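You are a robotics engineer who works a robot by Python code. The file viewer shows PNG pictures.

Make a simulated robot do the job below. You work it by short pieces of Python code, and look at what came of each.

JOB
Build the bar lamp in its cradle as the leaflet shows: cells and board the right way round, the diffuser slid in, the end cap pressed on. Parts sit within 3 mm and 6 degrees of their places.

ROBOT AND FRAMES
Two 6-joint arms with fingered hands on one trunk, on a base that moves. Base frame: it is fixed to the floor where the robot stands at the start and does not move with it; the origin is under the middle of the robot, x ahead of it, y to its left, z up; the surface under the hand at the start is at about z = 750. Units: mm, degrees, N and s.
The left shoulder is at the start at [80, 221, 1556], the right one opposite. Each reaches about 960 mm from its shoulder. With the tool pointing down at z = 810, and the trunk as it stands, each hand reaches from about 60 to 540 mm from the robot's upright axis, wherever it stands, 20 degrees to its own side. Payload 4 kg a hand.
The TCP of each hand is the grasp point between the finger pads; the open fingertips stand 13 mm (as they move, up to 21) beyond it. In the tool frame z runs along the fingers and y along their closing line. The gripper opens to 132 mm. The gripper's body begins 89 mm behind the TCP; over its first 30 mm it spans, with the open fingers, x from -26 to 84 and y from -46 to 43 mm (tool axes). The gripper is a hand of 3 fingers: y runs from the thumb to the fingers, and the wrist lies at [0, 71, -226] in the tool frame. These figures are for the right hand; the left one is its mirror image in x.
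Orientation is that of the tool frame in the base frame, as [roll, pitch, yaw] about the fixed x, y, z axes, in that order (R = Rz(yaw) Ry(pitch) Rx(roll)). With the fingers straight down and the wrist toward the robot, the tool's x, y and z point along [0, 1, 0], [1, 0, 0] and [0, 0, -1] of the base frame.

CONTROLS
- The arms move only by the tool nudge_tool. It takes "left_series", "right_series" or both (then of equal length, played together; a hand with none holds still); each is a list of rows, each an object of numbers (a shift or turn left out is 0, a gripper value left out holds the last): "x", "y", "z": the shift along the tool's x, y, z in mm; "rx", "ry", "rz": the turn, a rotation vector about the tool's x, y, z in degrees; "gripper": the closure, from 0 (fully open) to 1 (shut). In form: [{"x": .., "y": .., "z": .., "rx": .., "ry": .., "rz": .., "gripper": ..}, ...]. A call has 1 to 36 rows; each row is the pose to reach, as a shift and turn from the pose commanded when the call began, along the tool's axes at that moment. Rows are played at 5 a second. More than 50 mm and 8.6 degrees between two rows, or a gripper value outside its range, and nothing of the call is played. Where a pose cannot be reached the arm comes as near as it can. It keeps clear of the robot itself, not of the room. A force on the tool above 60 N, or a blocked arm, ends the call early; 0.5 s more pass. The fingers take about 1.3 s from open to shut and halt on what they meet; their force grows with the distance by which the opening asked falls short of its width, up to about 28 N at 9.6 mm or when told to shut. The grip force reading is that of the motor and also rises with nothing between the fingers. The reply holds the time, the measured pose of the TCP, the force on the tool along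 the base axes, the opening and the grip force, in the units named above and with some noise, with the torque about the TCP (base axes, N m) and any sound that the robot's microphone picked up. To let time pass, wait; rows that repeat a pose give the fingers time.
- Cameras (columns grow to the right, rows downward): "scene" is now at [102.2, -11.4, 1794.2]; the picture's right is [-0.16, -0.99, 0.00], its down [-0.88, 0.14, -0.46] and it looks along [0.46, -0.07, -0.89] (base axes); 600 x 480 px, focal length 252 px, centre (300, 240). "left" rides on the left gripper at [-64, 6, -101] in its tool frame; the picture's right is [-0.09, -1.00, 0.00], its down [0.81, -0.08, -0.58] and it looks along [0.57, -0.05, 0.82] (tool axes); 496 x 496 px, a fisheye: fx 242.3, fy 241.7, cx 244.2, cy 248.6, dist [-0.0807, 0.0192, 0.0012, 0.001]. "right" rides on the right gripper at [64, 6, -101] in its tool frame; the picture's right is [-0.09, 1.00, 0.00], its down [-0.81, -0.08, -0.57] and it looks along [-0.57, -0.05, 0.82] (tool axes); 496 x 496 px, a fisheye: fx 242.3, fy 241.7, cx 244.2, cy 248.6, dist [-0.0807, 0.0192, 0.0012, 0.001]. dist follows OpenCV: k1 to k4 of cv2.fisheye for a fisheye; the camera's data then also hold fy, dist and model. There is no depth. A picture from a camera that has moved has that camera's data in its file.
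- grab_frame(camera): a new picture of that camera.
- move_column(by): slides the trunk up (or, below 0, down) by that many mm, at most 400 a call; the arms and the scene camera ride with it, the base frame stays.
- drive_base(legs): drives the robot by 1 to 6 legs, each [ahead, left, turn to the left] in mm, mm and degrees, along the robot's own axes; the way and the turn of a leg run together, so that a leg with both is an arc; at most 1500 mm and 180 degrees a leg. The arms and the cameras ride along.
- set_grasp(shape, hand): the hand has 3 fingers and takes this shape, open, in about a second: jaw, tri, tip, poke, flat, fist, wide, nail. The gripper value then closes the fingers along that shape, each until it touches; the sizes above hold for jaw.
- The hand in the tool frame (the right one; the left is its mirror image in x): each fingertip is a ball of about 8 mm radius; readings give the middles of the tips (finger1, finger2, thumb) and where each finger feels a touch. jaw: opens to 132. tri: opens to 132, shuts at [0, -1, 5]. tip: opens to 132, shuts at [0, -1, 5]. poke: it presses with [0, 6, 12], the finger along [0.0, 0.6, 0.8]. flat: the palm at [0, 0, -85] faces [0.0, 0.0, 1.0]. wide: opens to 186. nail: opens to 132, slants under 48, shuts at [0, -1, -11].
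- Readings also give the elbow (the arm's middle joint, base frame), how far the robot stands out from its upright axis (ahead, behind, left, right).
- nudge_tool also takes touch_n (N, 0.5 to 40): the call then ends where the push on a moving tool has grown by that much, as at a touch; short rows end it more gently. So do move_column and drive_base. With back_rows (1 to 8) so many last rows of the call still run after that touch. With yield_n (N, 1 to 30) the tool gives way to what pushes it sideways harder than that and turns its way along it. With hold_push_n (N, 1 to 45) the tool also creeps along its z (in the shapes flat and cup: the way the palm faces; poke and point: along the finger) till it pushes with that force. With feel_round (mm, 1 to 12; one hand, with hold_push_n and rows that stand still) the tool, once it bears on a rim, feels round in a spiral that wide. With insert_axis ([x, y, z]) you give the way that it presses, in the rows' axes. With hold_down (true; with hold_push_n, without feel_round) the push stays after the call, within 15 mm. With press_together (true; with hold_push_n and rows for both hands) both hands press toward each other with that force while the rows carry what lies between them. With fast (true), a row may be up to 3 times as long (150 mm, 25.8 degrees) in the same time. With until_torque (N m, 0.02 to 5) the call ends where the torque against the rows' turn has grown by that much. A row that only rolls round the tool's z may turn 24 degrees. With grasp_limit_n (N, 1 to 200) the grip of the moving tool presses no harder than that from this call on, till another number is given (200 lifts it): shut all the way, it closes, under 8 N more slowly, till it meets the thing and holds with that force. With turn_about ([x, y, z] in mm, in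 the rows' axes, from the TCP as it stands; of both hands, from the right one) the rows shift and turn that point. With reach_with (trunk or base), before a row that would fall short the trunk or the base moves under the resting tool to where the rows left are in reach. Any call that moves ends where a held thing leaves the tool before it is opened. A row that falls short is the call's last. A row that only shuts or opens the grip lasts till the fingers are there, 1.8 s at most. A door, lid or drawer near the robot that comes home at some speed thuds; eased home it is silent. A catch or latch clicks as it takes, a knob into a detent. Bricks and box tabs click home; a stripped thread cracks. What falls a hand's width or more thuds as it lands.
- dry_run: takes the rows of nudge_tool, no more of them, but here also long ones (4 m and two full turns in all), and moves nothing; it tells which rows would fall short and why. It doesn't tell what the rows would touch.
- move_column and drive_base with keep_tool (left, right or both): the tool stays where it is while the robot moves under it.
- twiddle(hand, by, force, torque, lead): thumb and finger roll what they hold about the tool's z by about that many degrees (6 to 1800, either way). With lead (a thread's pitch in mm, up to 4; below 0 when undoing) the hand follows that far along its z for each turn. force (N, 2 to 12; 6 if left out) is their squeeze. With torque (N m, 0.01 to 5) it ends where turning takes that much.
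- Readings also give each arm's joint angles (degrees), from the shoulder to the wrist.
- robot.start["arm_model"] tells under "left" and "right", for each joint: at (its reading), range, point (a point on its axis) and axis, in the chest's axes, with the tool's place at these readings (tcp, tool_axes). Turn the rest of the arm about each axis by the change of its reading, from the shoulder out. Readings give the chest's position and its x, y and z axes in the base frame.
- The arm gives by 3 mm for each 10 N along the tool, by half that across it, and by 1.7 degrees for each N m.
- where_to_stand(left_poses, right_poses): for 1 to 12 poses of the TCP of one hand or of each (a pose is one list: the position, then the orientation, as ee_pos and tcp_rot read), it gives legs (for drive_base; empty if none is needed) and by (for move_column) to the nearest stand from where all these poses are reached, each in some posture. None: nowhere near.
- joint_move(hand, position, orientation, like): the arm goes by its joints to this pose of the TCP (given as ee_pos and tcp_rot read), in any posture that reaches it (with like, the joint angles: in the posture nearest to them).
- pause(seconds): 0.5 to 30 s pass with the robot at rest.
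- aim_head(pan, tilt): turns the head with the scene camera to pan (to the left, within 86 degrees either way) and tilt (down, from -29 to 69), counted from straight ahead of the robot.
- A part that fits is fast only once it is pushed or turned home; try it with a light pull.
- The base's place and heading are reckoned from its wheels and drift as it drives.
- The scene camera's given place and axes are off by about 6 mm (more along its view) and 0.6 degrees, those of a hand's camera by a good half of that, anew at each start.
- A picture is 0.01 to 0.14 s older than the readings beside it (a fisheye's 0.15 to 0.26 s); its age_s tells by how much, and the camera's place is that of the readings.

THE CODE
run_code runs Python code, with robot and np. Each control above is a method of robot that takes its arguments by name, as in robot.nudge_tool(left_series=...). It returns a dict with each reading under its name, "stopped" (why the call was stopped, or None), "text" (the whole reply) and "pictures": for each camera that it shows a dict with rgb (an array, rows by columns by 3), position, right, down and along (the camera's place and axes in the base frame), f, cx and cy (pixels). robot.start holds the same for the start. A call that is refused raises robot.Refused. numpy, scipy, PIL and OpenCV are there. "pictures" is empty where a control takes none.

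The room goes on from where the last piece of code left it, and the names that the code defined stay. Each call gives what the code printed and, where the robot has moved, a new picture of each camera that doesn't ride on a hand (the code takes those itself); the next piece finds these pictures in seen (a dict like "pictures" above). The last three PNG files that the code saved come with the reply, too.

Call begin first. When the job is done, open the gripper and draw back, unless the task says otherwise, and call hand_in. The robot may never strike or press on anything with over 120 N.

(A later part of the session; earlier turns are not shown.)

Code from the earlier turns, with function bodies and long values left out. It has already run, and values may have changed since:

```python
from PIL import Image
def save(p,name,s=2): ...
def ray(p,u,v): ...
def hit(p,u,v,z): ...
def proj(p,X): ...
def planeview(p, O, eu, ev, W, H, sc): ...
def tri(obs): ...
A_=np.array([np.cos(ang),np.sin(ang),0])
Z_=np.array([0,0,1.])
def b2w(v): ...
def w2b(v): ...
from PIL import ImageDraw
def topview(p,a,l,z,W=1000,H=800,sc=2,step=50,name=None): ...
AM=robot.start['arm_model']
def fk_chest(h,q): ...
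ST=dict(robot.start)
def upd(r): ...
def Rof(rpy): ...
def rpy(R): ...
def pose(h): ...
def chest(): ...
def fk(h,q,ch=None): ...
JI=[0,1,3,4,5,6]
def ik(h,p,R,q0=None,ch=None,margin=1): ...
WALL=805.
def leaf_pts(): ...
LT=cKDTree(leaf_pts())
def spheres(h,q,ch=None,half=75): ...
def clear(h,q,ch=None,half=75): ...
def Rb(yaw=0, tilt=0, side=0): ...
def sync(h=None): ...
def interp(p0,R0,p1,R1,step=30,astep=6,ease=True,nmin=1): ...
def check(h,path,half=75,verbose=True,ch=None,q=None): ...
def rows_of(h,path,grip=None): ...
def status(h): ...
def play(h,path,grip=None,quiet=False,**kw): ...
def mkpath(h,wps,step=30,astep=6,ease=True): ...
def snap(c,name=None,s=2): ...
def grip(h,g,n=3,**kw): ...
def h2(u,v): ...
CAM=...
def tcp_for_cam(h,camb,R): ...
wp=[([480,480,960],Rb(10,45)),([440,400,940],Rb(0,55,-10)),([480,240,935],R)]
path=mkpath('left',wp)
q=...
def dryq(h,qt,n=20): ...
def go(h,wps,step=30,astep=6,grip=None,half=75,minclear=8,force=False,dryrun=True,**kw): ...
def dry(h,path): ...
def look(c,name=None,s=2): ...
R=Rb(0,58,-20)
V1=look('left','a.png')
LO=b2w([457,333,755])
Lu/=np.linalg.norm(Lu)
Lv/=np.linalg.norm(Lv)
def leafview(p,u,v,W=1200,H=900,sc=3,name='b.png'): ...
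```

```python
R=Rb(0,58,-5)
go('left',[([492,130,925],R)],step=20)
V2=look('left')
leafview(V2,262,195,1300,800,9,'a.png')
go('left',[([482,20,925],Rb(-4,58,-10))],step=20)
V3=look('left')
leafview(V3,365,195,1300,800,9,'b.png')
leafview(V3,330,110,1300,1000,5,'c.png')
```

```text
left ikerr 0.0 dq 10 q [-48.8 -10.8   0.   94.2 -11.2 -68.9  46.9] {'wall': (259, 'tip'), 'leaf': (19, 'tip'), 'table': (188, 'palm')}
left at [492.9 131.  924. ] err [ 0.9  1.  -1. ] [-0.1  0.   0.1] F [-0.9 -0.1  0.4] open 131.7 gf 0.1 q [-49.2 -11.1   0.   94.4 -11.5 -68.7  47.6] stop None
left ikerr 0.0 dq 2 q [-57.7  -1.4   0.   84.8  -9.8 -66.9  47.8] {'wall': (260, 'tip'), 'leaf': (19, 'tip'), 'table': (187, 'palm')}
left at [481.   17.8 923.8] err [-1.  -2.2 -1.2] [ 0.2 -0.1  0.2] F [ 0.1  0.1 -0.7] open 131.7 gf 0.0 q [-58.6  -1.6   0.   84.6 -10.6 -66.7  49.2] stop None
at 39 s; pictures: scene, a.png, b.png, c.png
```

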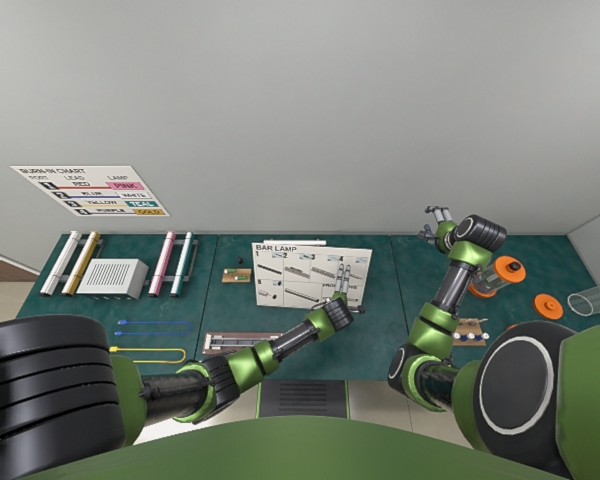

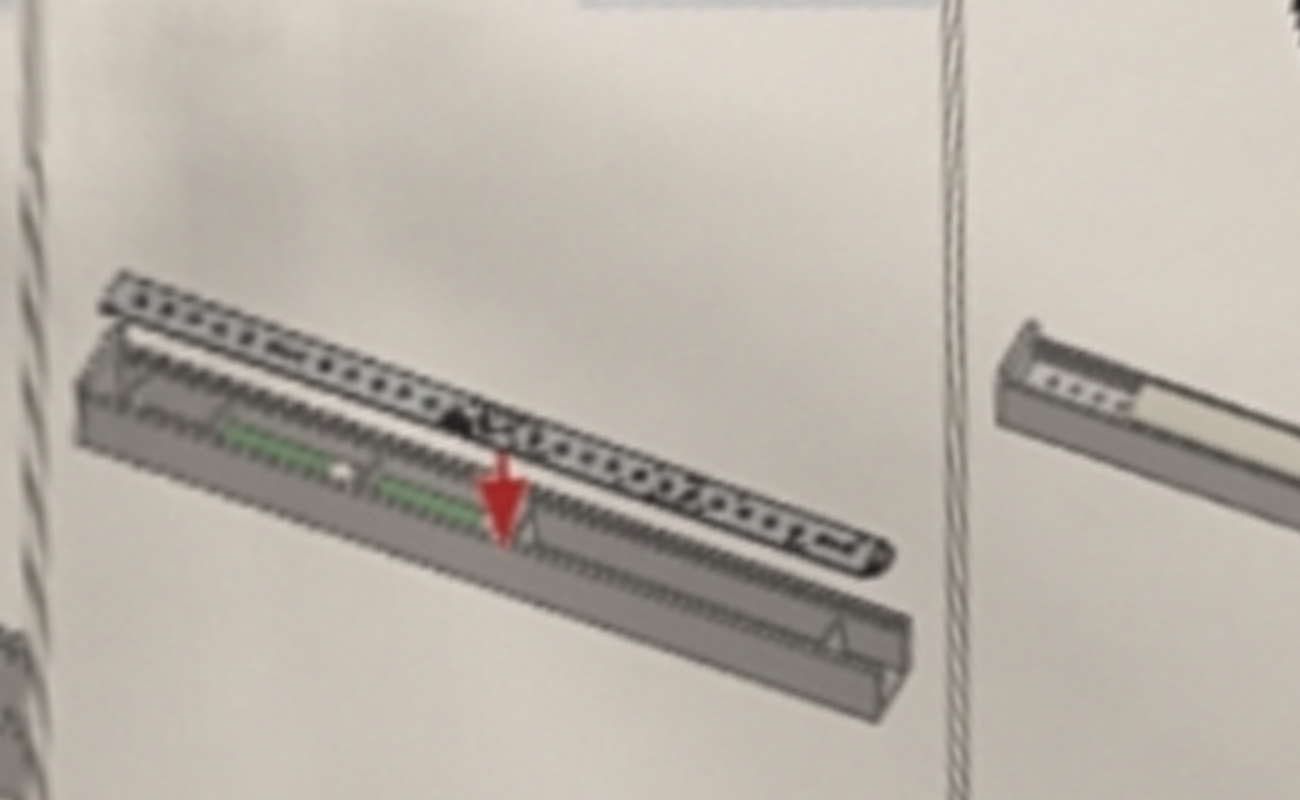

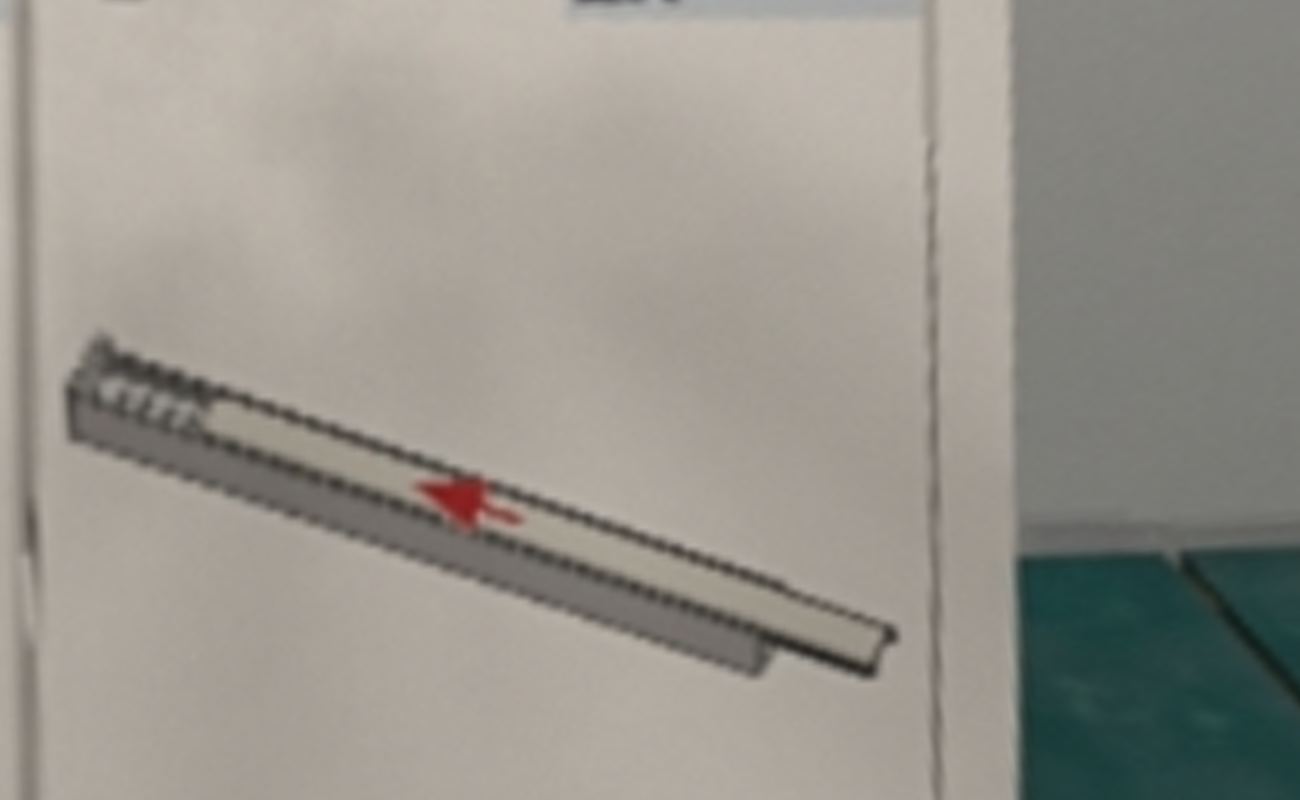

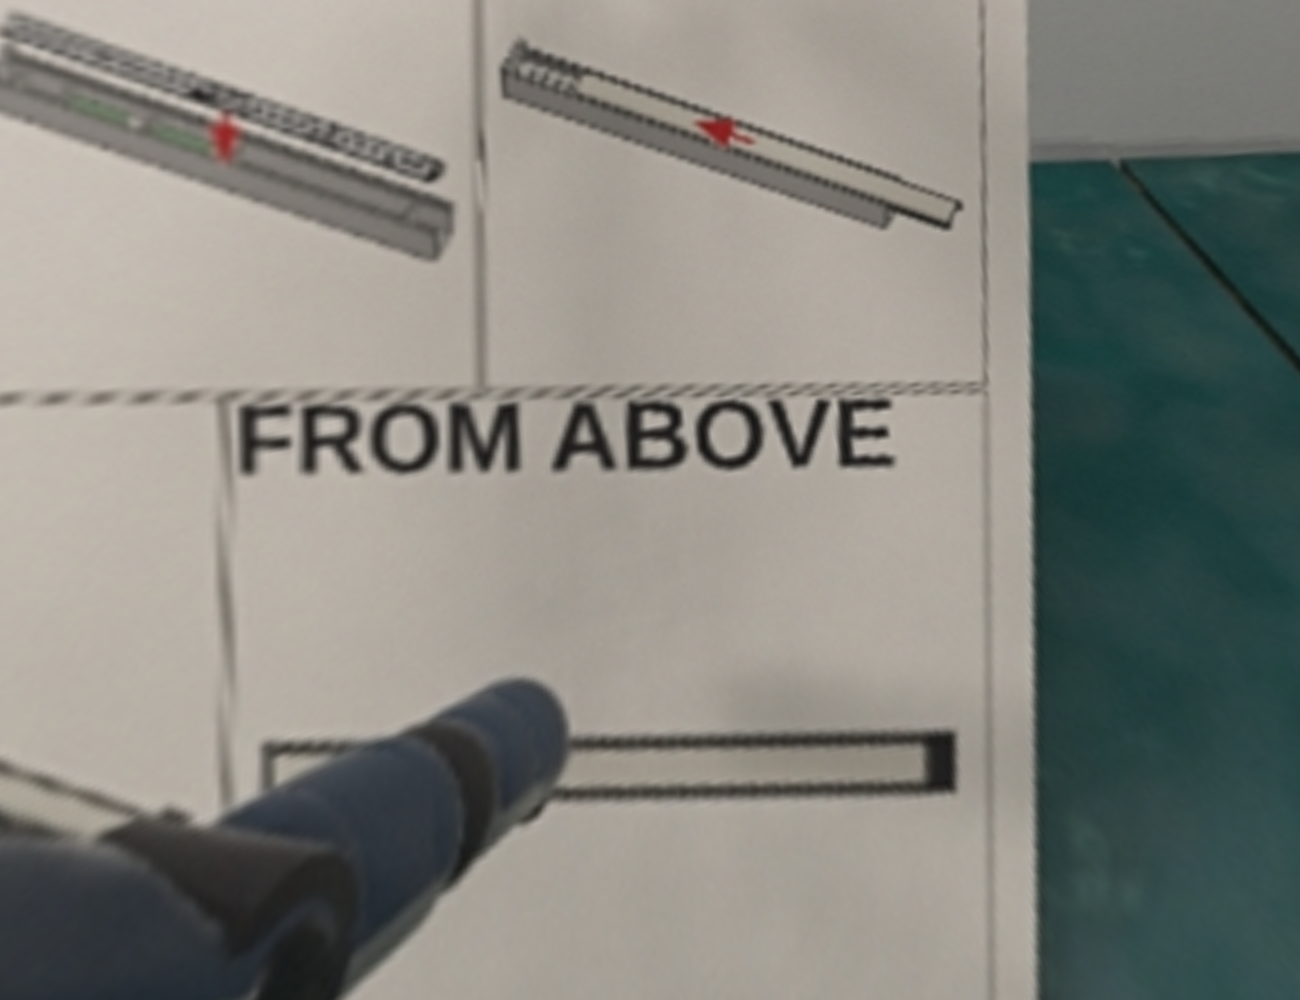

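```python
go('left',[([440,120,925],Rb(0,55,-5)),([425,320,880],Rb(0,48,-5)),([445,325,850],Rb(0,48,-5))],step=30)
V4=look('left','b.png')
leafview(V4,55,70,1100,1200,9,'a.png')
```

```text
left ikerr 0.0 dq 9 q [ -9.7 -24.3   0.   95.6   2.9 -63.1   4.3] {'wall': (271, 'tip'), 'leaf': (22, 'tip'), 'table': (129, 'palm')}
left at [446.3 324.2 849.1] err [ 1.3 -0.8 -0.9] [ 0.  -0.2  0. ] F [-0.5 -0.7  0. ] open 131.7 gf 0.1 q [-10.3 -24.8   0.   95.7   2.7 -62.3   5. ] stop None
at 43 s; pictures: scene, b.png, a.png
```

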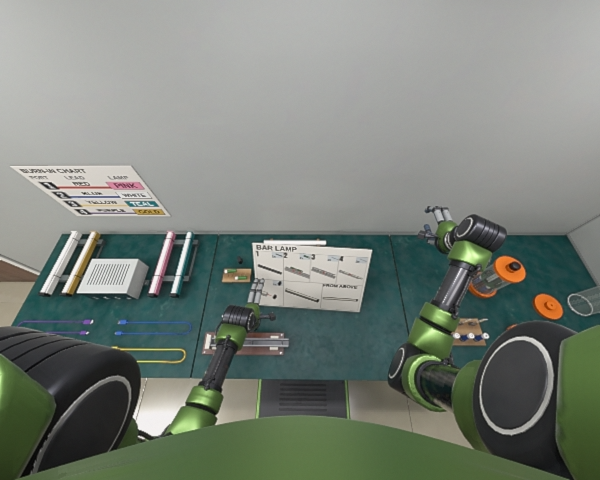

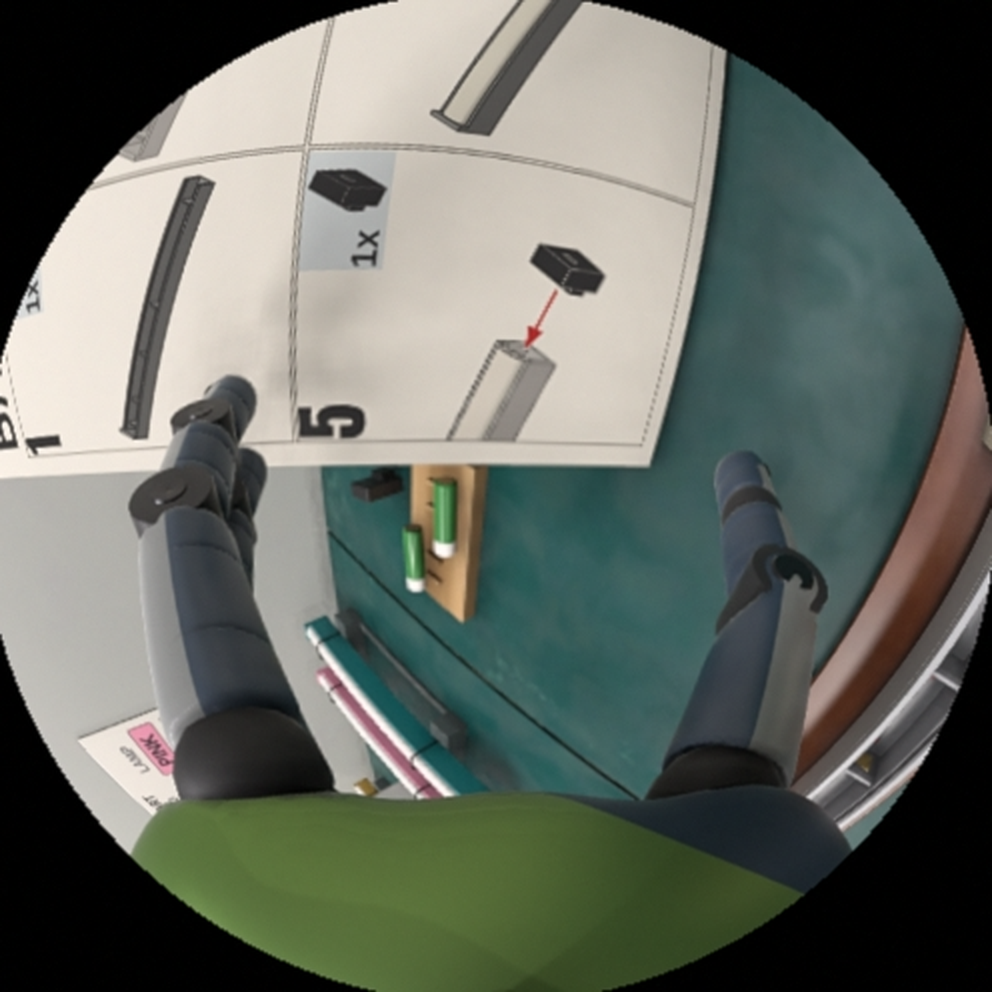

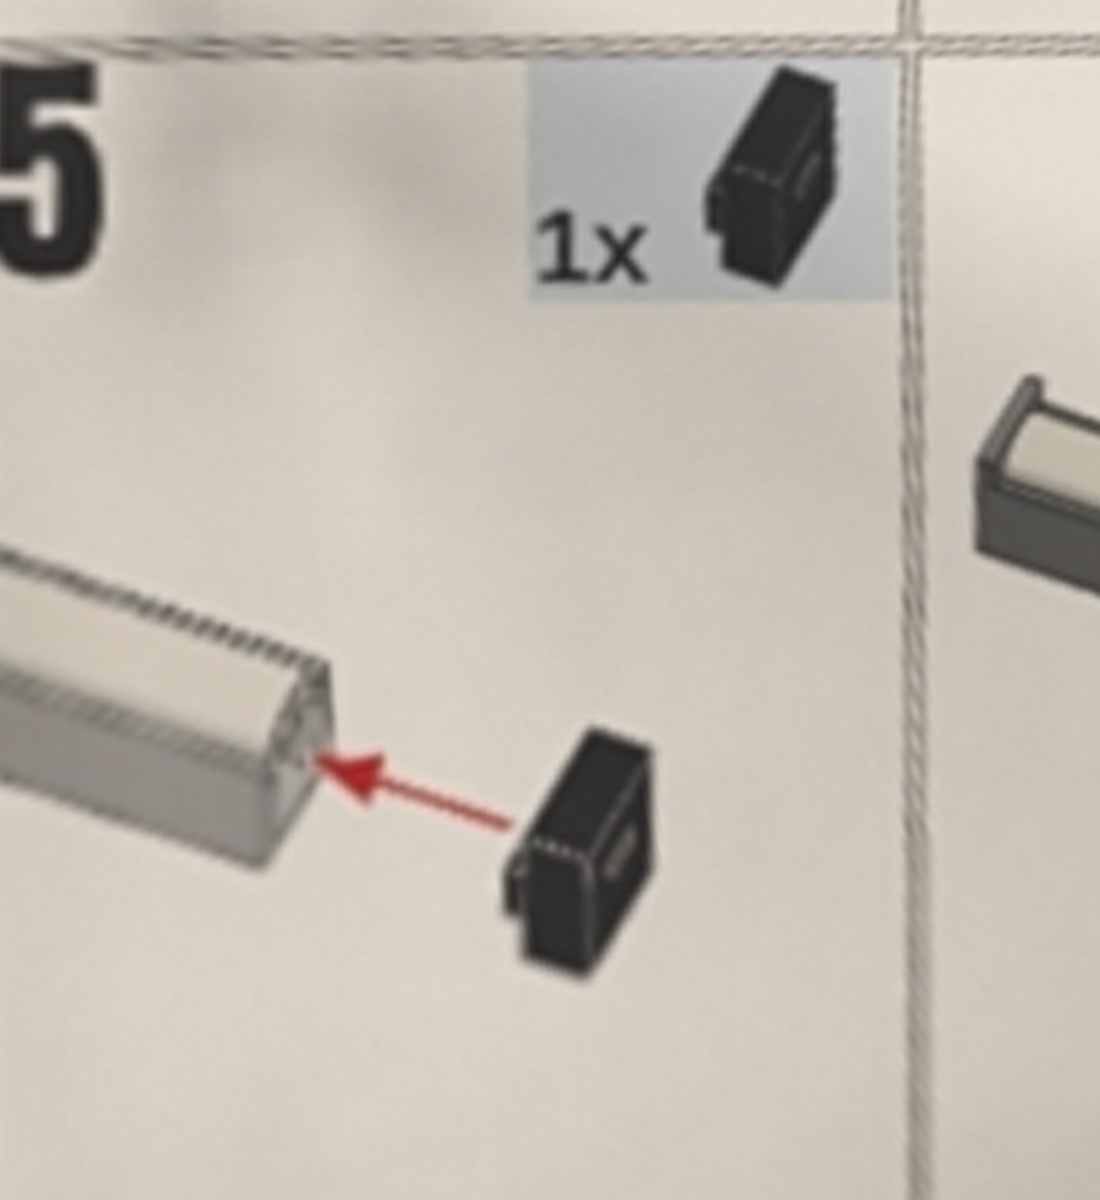

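```python
OBS={}
def shot(name,h='left',fn=None):
    r=upd(robot.pause(seconds=.6)); p=snap(h,fn); p['tool']=pose(h); p['tips']=ST[h+'_fingertips']; p['hand']=h; OBS[name]=p; return p
go('left',[([380,350,880],Rb(0,20)),([300,460,840],Rb(0,0))])
shot('h1',fn='a.png')
go('left',[([300,380,840],Rb(0,0))]); shot('h2',fn='b.png')
go('left',[([300,300,840],Rb(0,0))]); shot('h3')
go('left',[([300,220,840],Rb(0,0))]); shot('h4',fn='c.png')
```

```text
left ikerr 0.0 dq 8 q [  19.4  -17.     0.    92.8  -14.  -113.6  -21.4] {'wall': (299, 'tip'), 'leaf': (29, 'tip'), 'table': (133, 'palm')}
left at [300.8 460.7 839. ] err [ 0.8  0.7 -1. ] [-0.  -0.2 -0.2] F [ 0.1  1.5 -0.9] open 131.7 gf 0.0 q [  19.5  -17.4    0.    93.   -14.1 -112.9  -21.6] stop None
left ikerr 0.0 dq 7 q [   0.6  -19.1    0.    94.5   -1.  -115.5   -1.5] {'wall': (382, 'wrist'), 'leaf': (112, 'tip'), 'table': (157, 'palm')}
left at [301.  381.4 839.2] err [ 1.   1.4 -0.8] [ 0.2 -0.1 -0.2] F [-0.1  0.1  0.4] open 131.7 gf 0.0 q [   0.4  -19.6    0.    94.7   -1.1 -114.8   -1.4] stop None
left ikerr 0.0 dq 7 q [ -18.3  -17.5    0.    93.3   12.3 -114.    18.7] {'wall': (382, 'wrist'), 'leaf': (103, 'tip'), 'table': (157, 'palm')}
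left at [299.4 299.7 837.3] err [-0.6 -0.3 -2.7] [ 0.2 -0.2 -0.2] F [ 0.6 -0.6 -0.2] open 131.7 gf 0.2 q [ -19.1  -17.9    0.    93.3   12.3 -113.2   19.2] stop None
left ikerr 0.0 dq 5 q [ -34.1  -12.5    0.    89.2   22.2 -110.4   34.8] {'wall': (382, 'wrist'), 'leaf': (98, 'tip'), 'table': (157, 'palm')}
left at [299.9 219.9 837.1] err [-0.1 -0.1 -2.9] [ 0.2 -0.2 -0.2] F [ 0.   0.  -0.3] open 131.7 gf 0.0 q [ -34.9  -12.8    0.    89.1   22.1 -109.6   35.2] stop None
at 54 s; pictures: scene, a.png, b.png, c.png
```

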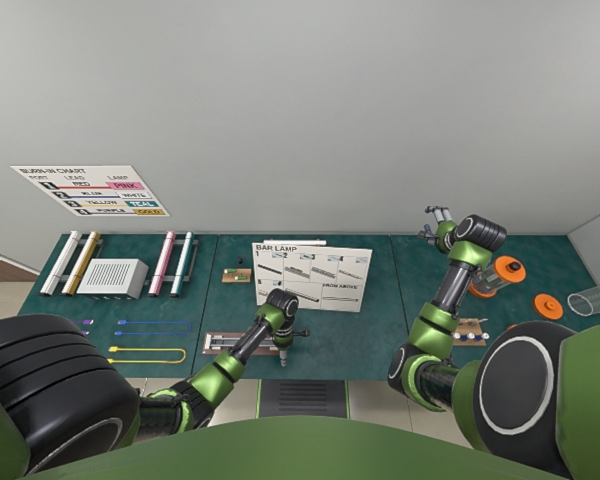

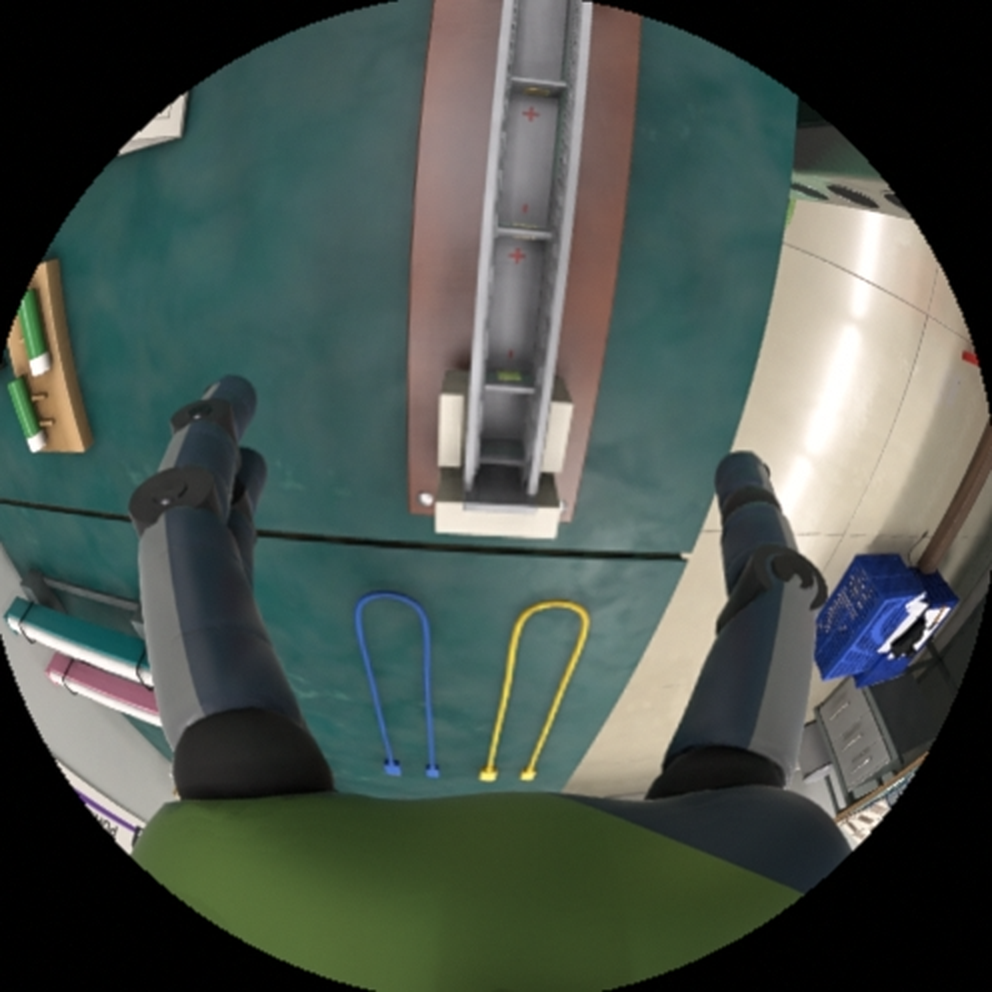

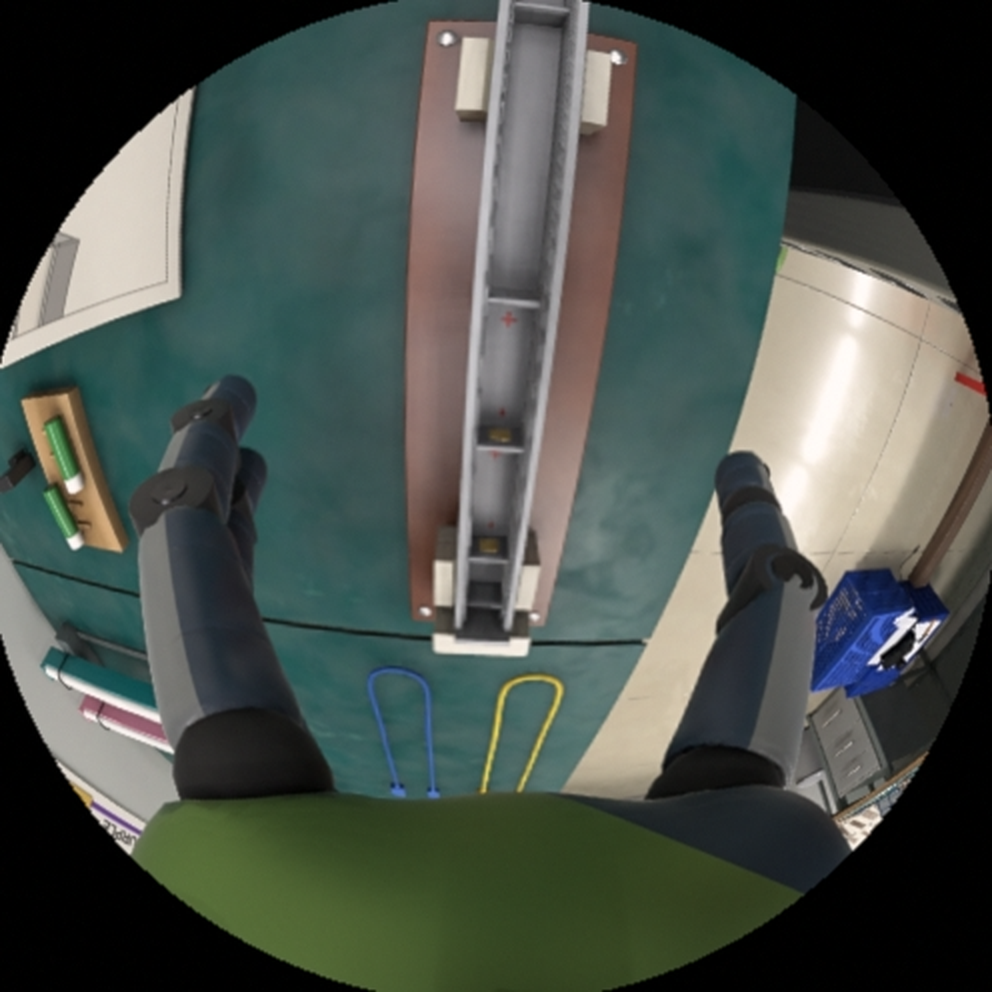

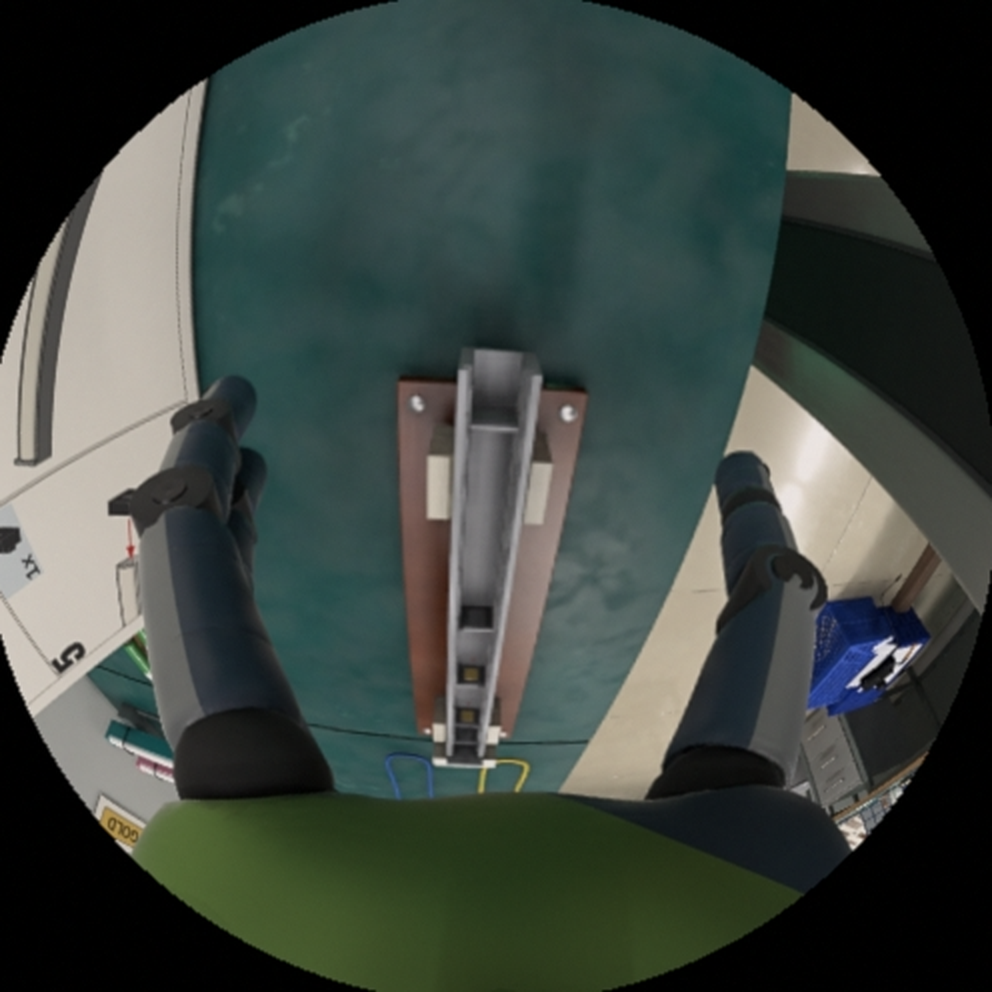

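```python
def iks(h,b,R,ch=None,seeds=None):
    out=[]
    for q0 in ([0,0,0,80,0,-90,0],[0,0,0,80,0,-40,150],[0,0,0,80,0,-40,-150],[30,0,0,80,60,-60,100],[-30,0,0,80,-60,-60,-100],[0,0,0,80,0,40,150],[0,0,0,80,0,40,-150],[0,0,0,80,150,60,0],[0,0,0,80,-150,60,0]):
        q,e=ik(h,b2w(b),R,q0,ch)
        if e<1 and not any(np.abs(q-o).max()<2 for o in out): out.append(q)
    return out
for b,R,n in (([298,240,800],Rb(0,0,50),'end50'),([298,230,800],Rb(0,0,30),'end30'),([298,230,810],Rb(0,20,40),'end40t20'),([298,400,820],Rb(180),'y180 400'),([298,340,820],Rb(180),'y180 340'),([298,250,820],Rb(180),'y180 250'),([565,420,790],Rb(180),'cell1'),([595,475,790],Rb(180),'cell2'),([565,420,790],Rb(0),'cell1 0'),([595,475,790],Rb(0),'cell2 0')):
    print(n); [print('   ',q) for q in iks('left',b,R)]
for b,R,n in (([298,240,800],Rb(180,0,-50),'end50'),([298,150,800],Rb(90,70),'y90')):
    print('right',n); [print('   ',q) for q in iks('right',b,R)]
```

```text
end50
    [-53.7  26.4   0.   12.1   9.3 -98.5  68.2]
end30
    [ -48.7    3.     0.    60.3   13.6 -110.    58.2]
end40t20
    [ -60.5    0.9    0.    63.     6.  -103.1   80. ]
y180 400
    [ 15.3 -36.9   0.  100.3  23.4 -26.6 146.4]
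    [  15.3  -36.9    0.   100.3 -156.6   26.6  -33.7]
y180 340
    [ -21.3  -36.6    0.   100.2  -28.1  -28.5 -138.8]
    [-21.3 -36.6   0.  100.2 151.9  28.5  41.1]
y180 250
    [ -54.6  -29.1    0.    97.   -42.3  -50.3 -103.4]
    [-54.6 -29.1   0.   97.1 137.7  50.3  76.5]
cell1
    [  6.6   3.4   0.   63.7  10.1 -27.8 165.4]
cell2
    [ 13.9  10.6   0.   54.4  20.5 -27.6 150.4]
    [  13.9   10.6    0.    54.4 -159.5   27.6  -29.6]
cell1 0
cell2 0
right end50
    [ -57.2  -18.8    0.    70.1 -120.4  -15.7   11. ]
    [ -57.2  -18.8    0.    70.2   59.5   15.6 -169. ]
right y90
    [ -10.1  -18.7    0.    69.8   38.6  -52.  -103.7]
    [ -10.1  -18.7    0.    69.7 -141.4   51.9   76.3]
at 54 s; pictures: none, as the robot has not moved
```

```python
go('left',[([298,225,830],Rb(0,0,30)),([298,245,805],Rb(0,0,48))],step=20,astep=5)
shot('e1',fn='a.png')
go('left',[([298,245,850],Rb(0,0,20)),([290,260,850],Rb(-60,0,0))]); shot('h5')
go('left',[([298,280,850],Rb(-120,0,0))]); shot('h6',fn='b.png')
go('left',[([298,300,840],Rb(-179,0,0))]); shot('h7',fn='c.png')
```

```text
left ikerr 0.0 dq 9 q [ -52.8   15.9    0.    33.9    9.5 -108.5   68.3] {'wall': (382, 'wrist'), 'leaf': (83, 'tip'), 'table': (51, 'cam')}
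left at [298.8 243.8 802.7] err [ 0.8 -1.2 -2.3] [-0.   0.  -0.2] F [-0.1 -0.1  0.1] open 131.7 gf 0.0 q [ -53.3   16.     0.    33.4    9.7 -107.9   68.5] stop None
left ikerr 18.1 dq 11 q [ -43.8  -16.2    0.    93.9  -12.  -115.9  -18.6] {'wall': (384, 'wrist'), 'leaf': (84, 'tip'), 'table': (58, 'cam')}
Traceback (most recent call last):
  File "code21", line 4, in <module>
    go('left',[([298,245,850],Rb(0,0,20)),([290,260,850],Rb(-60,0,0))]); shot('h5')
    ~~^^^^^^^^^^^^^^^^^^^^^^^^^^^^^^^^^^^^^^^^^^^^^^^^^^^^^^^^^^^^^^^^^
  File "code16", line 5, in go
    if not force and (e>4 or min(v[0] for v in w.values())<minclear): raise RuntimeError('path not ok')
                                                                      ^^^^^^^^^^^^^^^^^^^^^^^^^^^^^^^^^
RuntimeError: path not ok
at 58 s; pictures: scene, a.png
```

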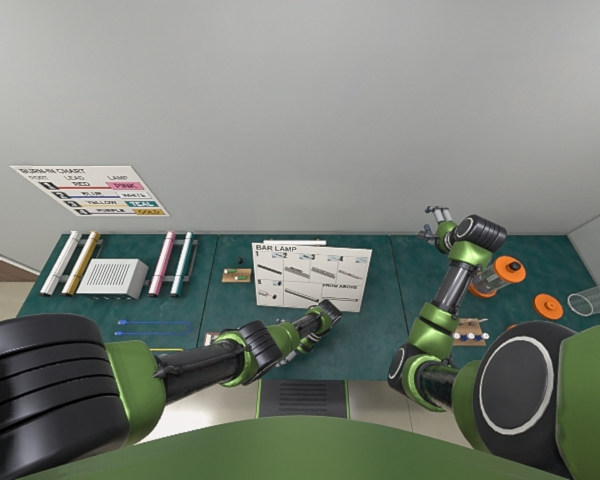

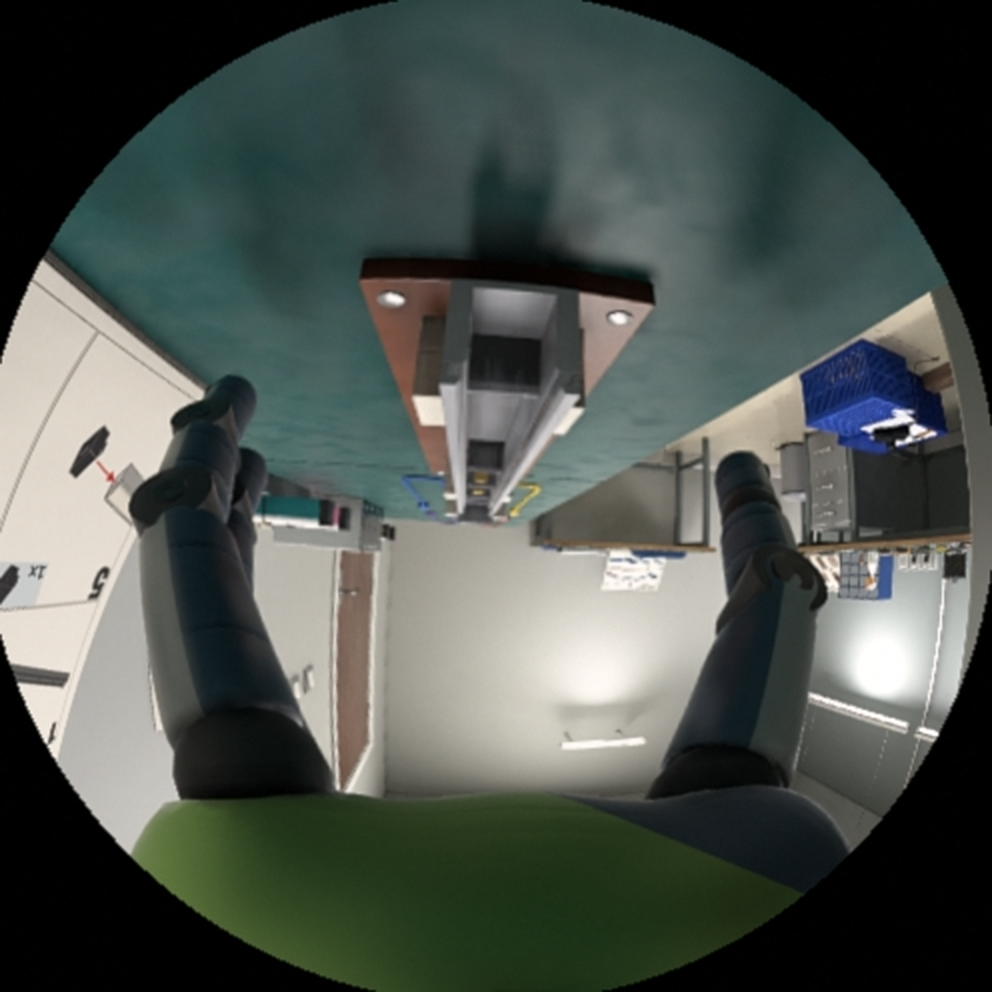

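```python
def endview(p,a,l,z,W=1000,H=800,sc=16,name='a.png',step=5,gain=1.0):
    arr=planeview(p,b2w([a,l,z]),A_,-Z_,W,H,sc)
    arr=(255*(arr/255.)**(1/gain)).astype(np.uint8)
    im=Image.fromarray(arr); d=ImageDraw.Draw(im)
    for zz in range(int((z-H/2/sc)//step*step),int(z+H/2/sc)+step,step):
        y=H/2-(zz-z)*sc; d.text((2,y-5),str(zz),fill=(255,255,0))
        for aa in range(int((a-W/2/sc)//step*step),int(a+W/2/sc)+step,step):
            x=W/2+(aa-a)*sc; d.line([(x-2,y),(x+2,y)],fill=(255,0,255)); d.line([(x,y-2),(x,y+2)],fill=(255,0,255))
    for aa in range(int((a-W/2/sc)//step*step),int(a+W/2/sc)+step,step):
        x=W/2+(aa-a)*sc; d.text((x-8,2),str(aa),fill=(255,255,0))
    im.save(name)
X,res=tri([(OBS['e1'],*h2(452,280)),(OBS['h4'],*h2(463,348))]); print(w2b(X),res)
X,res=tri([(OBS['e1'],*h2(441,382)),(OBS['h4'],*h2(458,366))]); print(w2b(X),res)
X,res=tri([(OBS['e1'],*h2(391,299)),(OBS['h4'],*h2(417,403)),(OBS['h2'],*h2(447,38))]); print(w2b(X),res)
endview(OBS['e1'],298,207,778,gain=1.5)
```

```text
[311.3 207.8 768.8] [array([-0.1, -0. ]), array([ 0.1, -0. ])]
[311.4 206.9 791.8] [array([-1.1, -0.1]), array([0.6, 0.1])]
[329.3 238.  755.7] [array([ 0.1, -0.9]), array([-0.3,  0.8]), array([ 0.3, -0.4])]
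at 58 s; pictures: a.png
```

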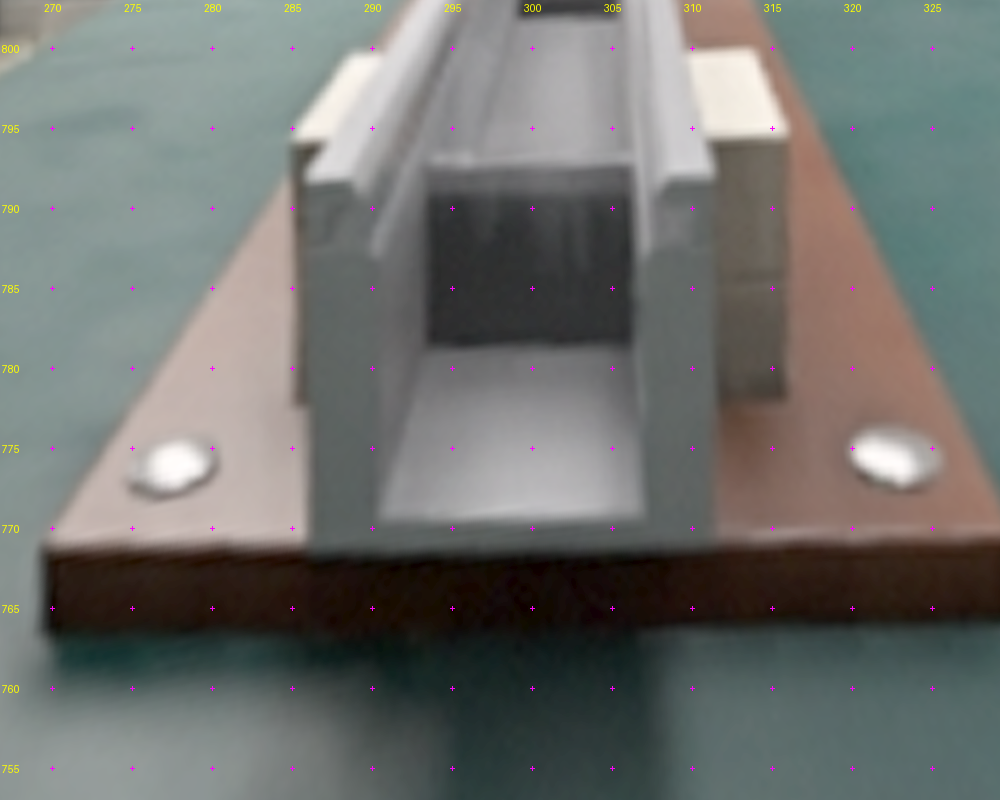

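```python
def column(by,keep=None):
    kw=dict(keep_tool=keep) if keep else {}
    r=upd(robot.move_column(by=by,**kw)); sync(); print('chest z',ST['chest position'][2],r['stopped'])
    for h in('left','right'): status(h)
go('left',[([298,245,865],Rb(0,10,45))],step=20,astep=5)
column(-50)
go('left',[([298,275,815],Rb(0,0,58)),([298,278,797],Rb(0,0,60))],step=15,astep=4)
shot('e2',fn='b.png')
endview(OBS['e2'],298,207,782,sc=24,gain=1.5,step=2)
```

```text
left ikerr 17.4 dq 10 q [ -56.5    1.1    0.    67.8    8.3 -116.    77.5] {'wall': (387, 'wrist'), 'leaf': (86, 'tip'), 'table': (58, 'cam')}
Traceback (most recent call last):
  File "code23", line 6, in <module>
    go('left',[([298,245,865],Rb(0,10,45))],step=20,astep=5)
    ~~^^^^^^^^^^^^^^^^^^^^^^^^^^^^^^^^^^^^^^^^^^^^^^^^^^^^^^
  File "code16", line 5, in go
    if not force and (e>4 or min(v[0] for v in w.values())<minclear): raise RuntimeError('path not ok')
                                                                      ^^^^^^^^^^^^^^^^^^^^^^^^^^^^^^^^^
RuntimeError: path not ok
at 58 s; pictures: none, as the robot has not moved
```

```python
def chz(dz=0,da=0,dl=0):
    cp,cR=chest(); return cp+b2w([da,dl,dz]),cR
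for dz in (0,-10,-20,-30,-45):
    print(dz,iks('left',[298,278,797],Rb(0,0,60),chz(dz)),iks('left',[298,245,805],Rb(0,0,48),chz(dz)))
```

```text
0 [] [array([ -52.8,   16.4,    0. ,   33. ,    9.6, -108. ,   68.3])]
-10 [] [array([ -52.8,   13.7,    0. ,   39.5,    9.8, -111.7,   69. ])]
-20 [] []
-30 [array([ -52.3,   23.6,    0. ,   15.9,    5.5, -106.8,   73.3])] []
-45 [] []
at 58 s; pictures: none, as the robot has not moved
```

```python
BOX={'housing':([285,205,750],[312,500,793]),'cradle':([260,225,750],[338,535,757]),'blk':([277,245,750],[321,280,785]),'blk2':([275,460,750],[323,515,797]),
     'tray':([548,380,750],[615,505,785]),'cap':([635,415,750],[675,455,785]),'rack':([660,50,750],[762,342,785]),'lamps':([470,640,750],[800,1300,850]),'lbase':([430,-92,750],[640,335,754])}
def boxd(b,lo,hi):
    d=np.maximum(np.maximum(np.array(lo)-b,b-np.array(hi)),0); return np.linalg.norm(d)
IGN=set()
def clear(h,q,ch=None,half=75):
    out={}
    for n,c,r in spheres(h,q,ch,half):
        b=w2b(c)
        L=[('wall',WALL-b[0]-r,n),('leaf',LT.query(b)[0]-r,n),('table',b[2]-750-r if n not in('tip','fing') else 999,n)]
        L+=[('obj',boxd(b,*v)-r,n+'/'+k) for k,v in BOX.items() if not (k in IGN and n in('tip','fing'))]
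        for k,d,nn in L:
            if k not in out or d<out[k][0]: out[k]=(round(d),nn)
    return out
RG=np.array(AM['left']['range'])[JI]
def jmargin(q):
    m=np.minimum(q[JI]-RG[:,0],RG[:,1]-q[JI]); m[2]=min(m[2],q[3]-12); return min(m.min(),abs(q[5])-5)
def viewsearch(h,cam,target,ch=None,n=250,half=75,yaws=(-120,120),seed=0,maxoff=35):
    rng=np.random.default_rng(seed); res=[]; cam=np.array(cam,float); d=b2w(np.array(target)-cam); d/=np.linalg.norm(d); tries=0; k=0
    while k<n and tries<60000:
        tries+=1
        ang_=(rng.uniform(*yaws),rng.uniform(-30,90),rng.uniform(-70,70)); R=Rb(*ang_); dt=R.T@d
        x=dt@CAM[h]['right']; y=dt@CAM[h]['down']; z=dt@CAM[h]['along']
        if z<np.cos(np.radians(maxoff)) or y>0.25 or abs(x)>0.3: continue
        t=tcp_for_cam(h,cam,R); k+=1
        q,e=ik(h,b2w(t),R,None,ch)
        if e>1: continue
        c=clear(h,q,ch,half); mc=min(v[0] for v in c.values())
        tipz=min(w2b(cc)[2]-r for nn,cc,r in spheres(h,q,ch,half))-750
        if q[0]>10 and q[1]<-20: continue
        res.append((min(jmargin(q),mc,tipz),np.round(ang_),np.round(t),q,mc,round(tipz)))
    res.sort(key=lambda r:-r[0])
    for r in res[:5]: print(round(r[0]),*r[1:])
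    return res
res=viewsearch('left',[298,160,797],[298,207,785],n=200)
```

```text
11 [ 5. 21. 59.] [281. 278. 798.] [-57.8  15.    0.   28.8   6.  -97.3  92.4] 20 11
9 [ 9. 23. 60.] [271. 277. 800.] [-57.8  15.4   0.   28.    8.1 -96.   97.4] 21 9
5 [21. 18. 55.] [252. 270. 790.] [-53.3  12.    0.   34.5  15.9 -96.4  96.4] 5 5
0 [-7. -2. 46.] [305. 277. 773.] [-50.9  19.3   0.   20.4   3.1 -98.8  59.1] 13 0
-4 [11. 20. 52.] [274. 277. 783.] [-55.7   8.8   0.   40.3   9.1 -96.6  90.6] 16 -4
at 58 s; pictures: none, as the robot has not moved
```

```python
go('left',[([290,262,808],Rb(2,12,54)),([284,278,802],Rb(4,18,59))],step=12,astep=3)
shot('e2',fn='b.png')
endview(OBS['e2'],298,207,782,sc=24,gain=1.5,step=2)
```

```text
left ikerr 0.0 dq 3 q [-57.1  14.4   0.   30.7   5.9 -99.9  89.5] {'wall': (386, 'wrist'), 'leaf': (84, 'tip'), 'table': (25, 'cam'), 'obj': (24, 'palm/housing')}
left at [283.7 277.3 801. ] err [-0.3 -0.7 -1. ] [0.3 0.1 0.1] F [-0.3  0.  -0.2] open 131.7 gf 0.0 q [-57.3  14.5   0.   30.2   6.  -99.5  89.9] stop None
at 62 s; pictures: scene, b.png, a.png
```

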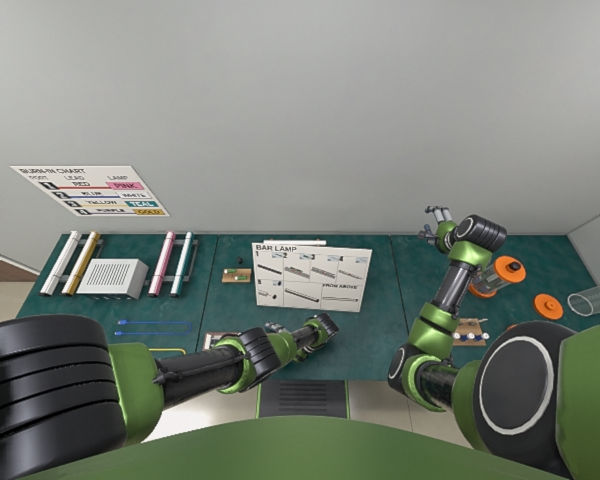

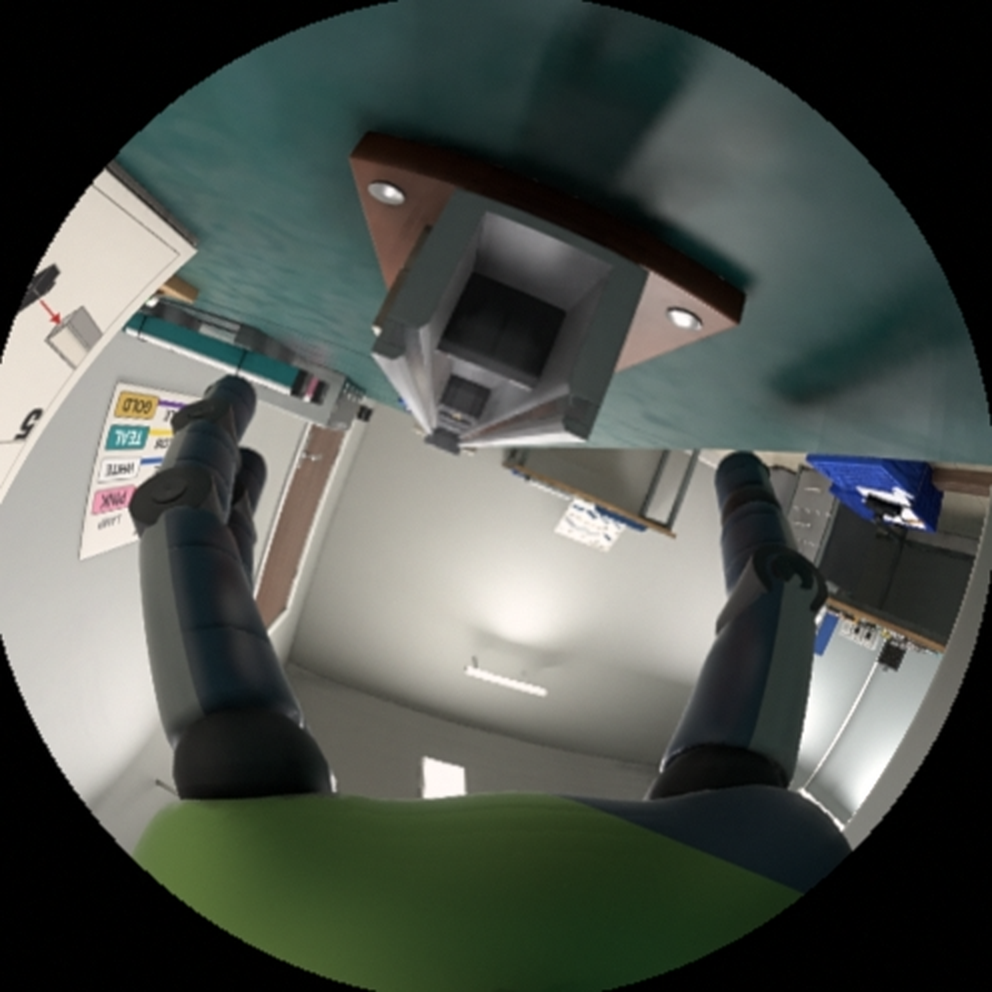

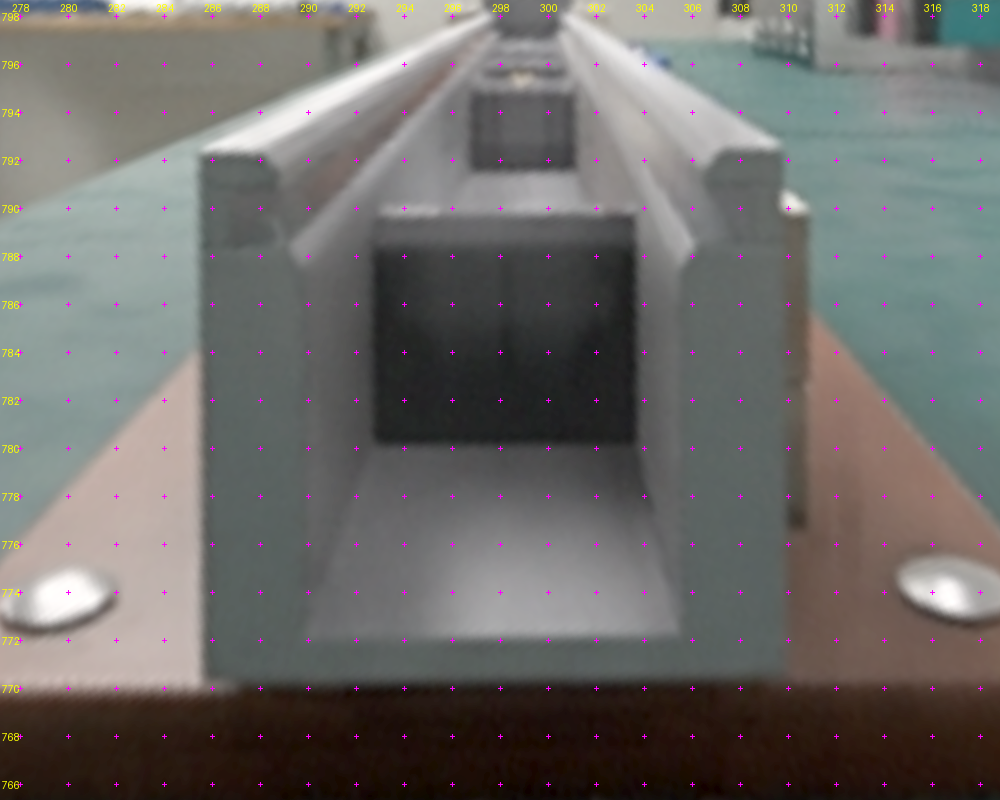

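```python
arr=planeview(OBS['e2'],b2w([298,207,789.5]),A_,-Z_,1300,520,44).astype(float)
arr=np.clip((arr-40)/(170-40),0,1)*255
Image.fromarray(arr.astype(np.uint8)).save('a.png')
go('left',[([290,255,812],Rb(0,12,50)),([298,240,830],Rb(0,5,30)),([298,250,830],Rb(-20,5,5))],step=20,astep=5)
go('left',[([290,260,825],Rb(-70,0,0))],minclear=5); shot('h5')
go('left',[([298,280,840],Rb(-120,0,0))]); shot('h6',fn='b.png')
go('left',[([298,300,840],Rb(-179,0,0))]); shot('h7',fn='c.png')
```

```text
left ikerr 0.0 dq 6 q [ -39.2  -15.3    0.    90.4    7.3 -109.7   20.7] {'wall': (402, 'wrist'), 'leaf': (97, 'tip'), 'table': (28, 'cam'), 'obj': (27, 'palm/housing')}
left at [298.8 249.9 827.3] err [ 0.8 -0.1 -2.7] [ 0.1 -0.   0.1] F [-0.4 -0.1 -0.1] open 131.7 gf 0.1 q [ -39.6  -15.6    0.    90.5    7.4 -109.3   21.2] stop None
left ikerr 0.0 dq 5 q [ -46.8  -15.4    0.    88.9  -16.1 -110.3  -24.6] {'wall': (414, 'wrist'), 'leaf': (101, 'tip'), 'table': (142, 'palm'), 'obj': (24, 'tip/housing')}
left at [291.  259.9 822.3] err [ 1.  -0.1 -2.7] [-0.1 -0.   0.1] F [0.2 0.  0.5] open 131.7 gf 0.0 q [ -46.7  -15.8    0.    89.   -16.1 -109.8  -24.3] stop None
left ikerr 0.0 dq 5 q [-52.3 -23.8   0.   97.7 -36.6 -90.8 -63.4] {'wall': (441, 'wrist'), 'leaf': (135, 'tip'), 'table': (143, 'palm'), 'obj': (22, 'tip/housing')}
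left at [298.9 280.4 837.2] err [ 0.9  0.4 -2.8] [0.1 0.3 0.2] F [-0.5 -0.6 -0.5] open 131.7 gf 0.1 q [-52.4 -24.1   0.   97.5 -36.7 -90.7 -63. ] stop None
left ikerr 0.0 dq 7 q [ -41.6  -35.1    0.   103.5  -38.5  -43.4 -115.5] {'wall': (422, 'fing'), 'leaf': (106, 'tip'), 'table': (157, 'palm'), 'obj': (36, 'tip/housing')}
left at [297.6 300.1 836.9] err [-0.4  0.1 -3.1] [ 0.3 -0.3 -0. ] F [-0.4 -0.1 -0.2] open 131.7 gf 0.0 q [ -42.4  -35.4    0.   103.1  -40.   -43.4 -113.6] stop None
at 77 s; pictures: scene, a.png, b.png, c.png
```

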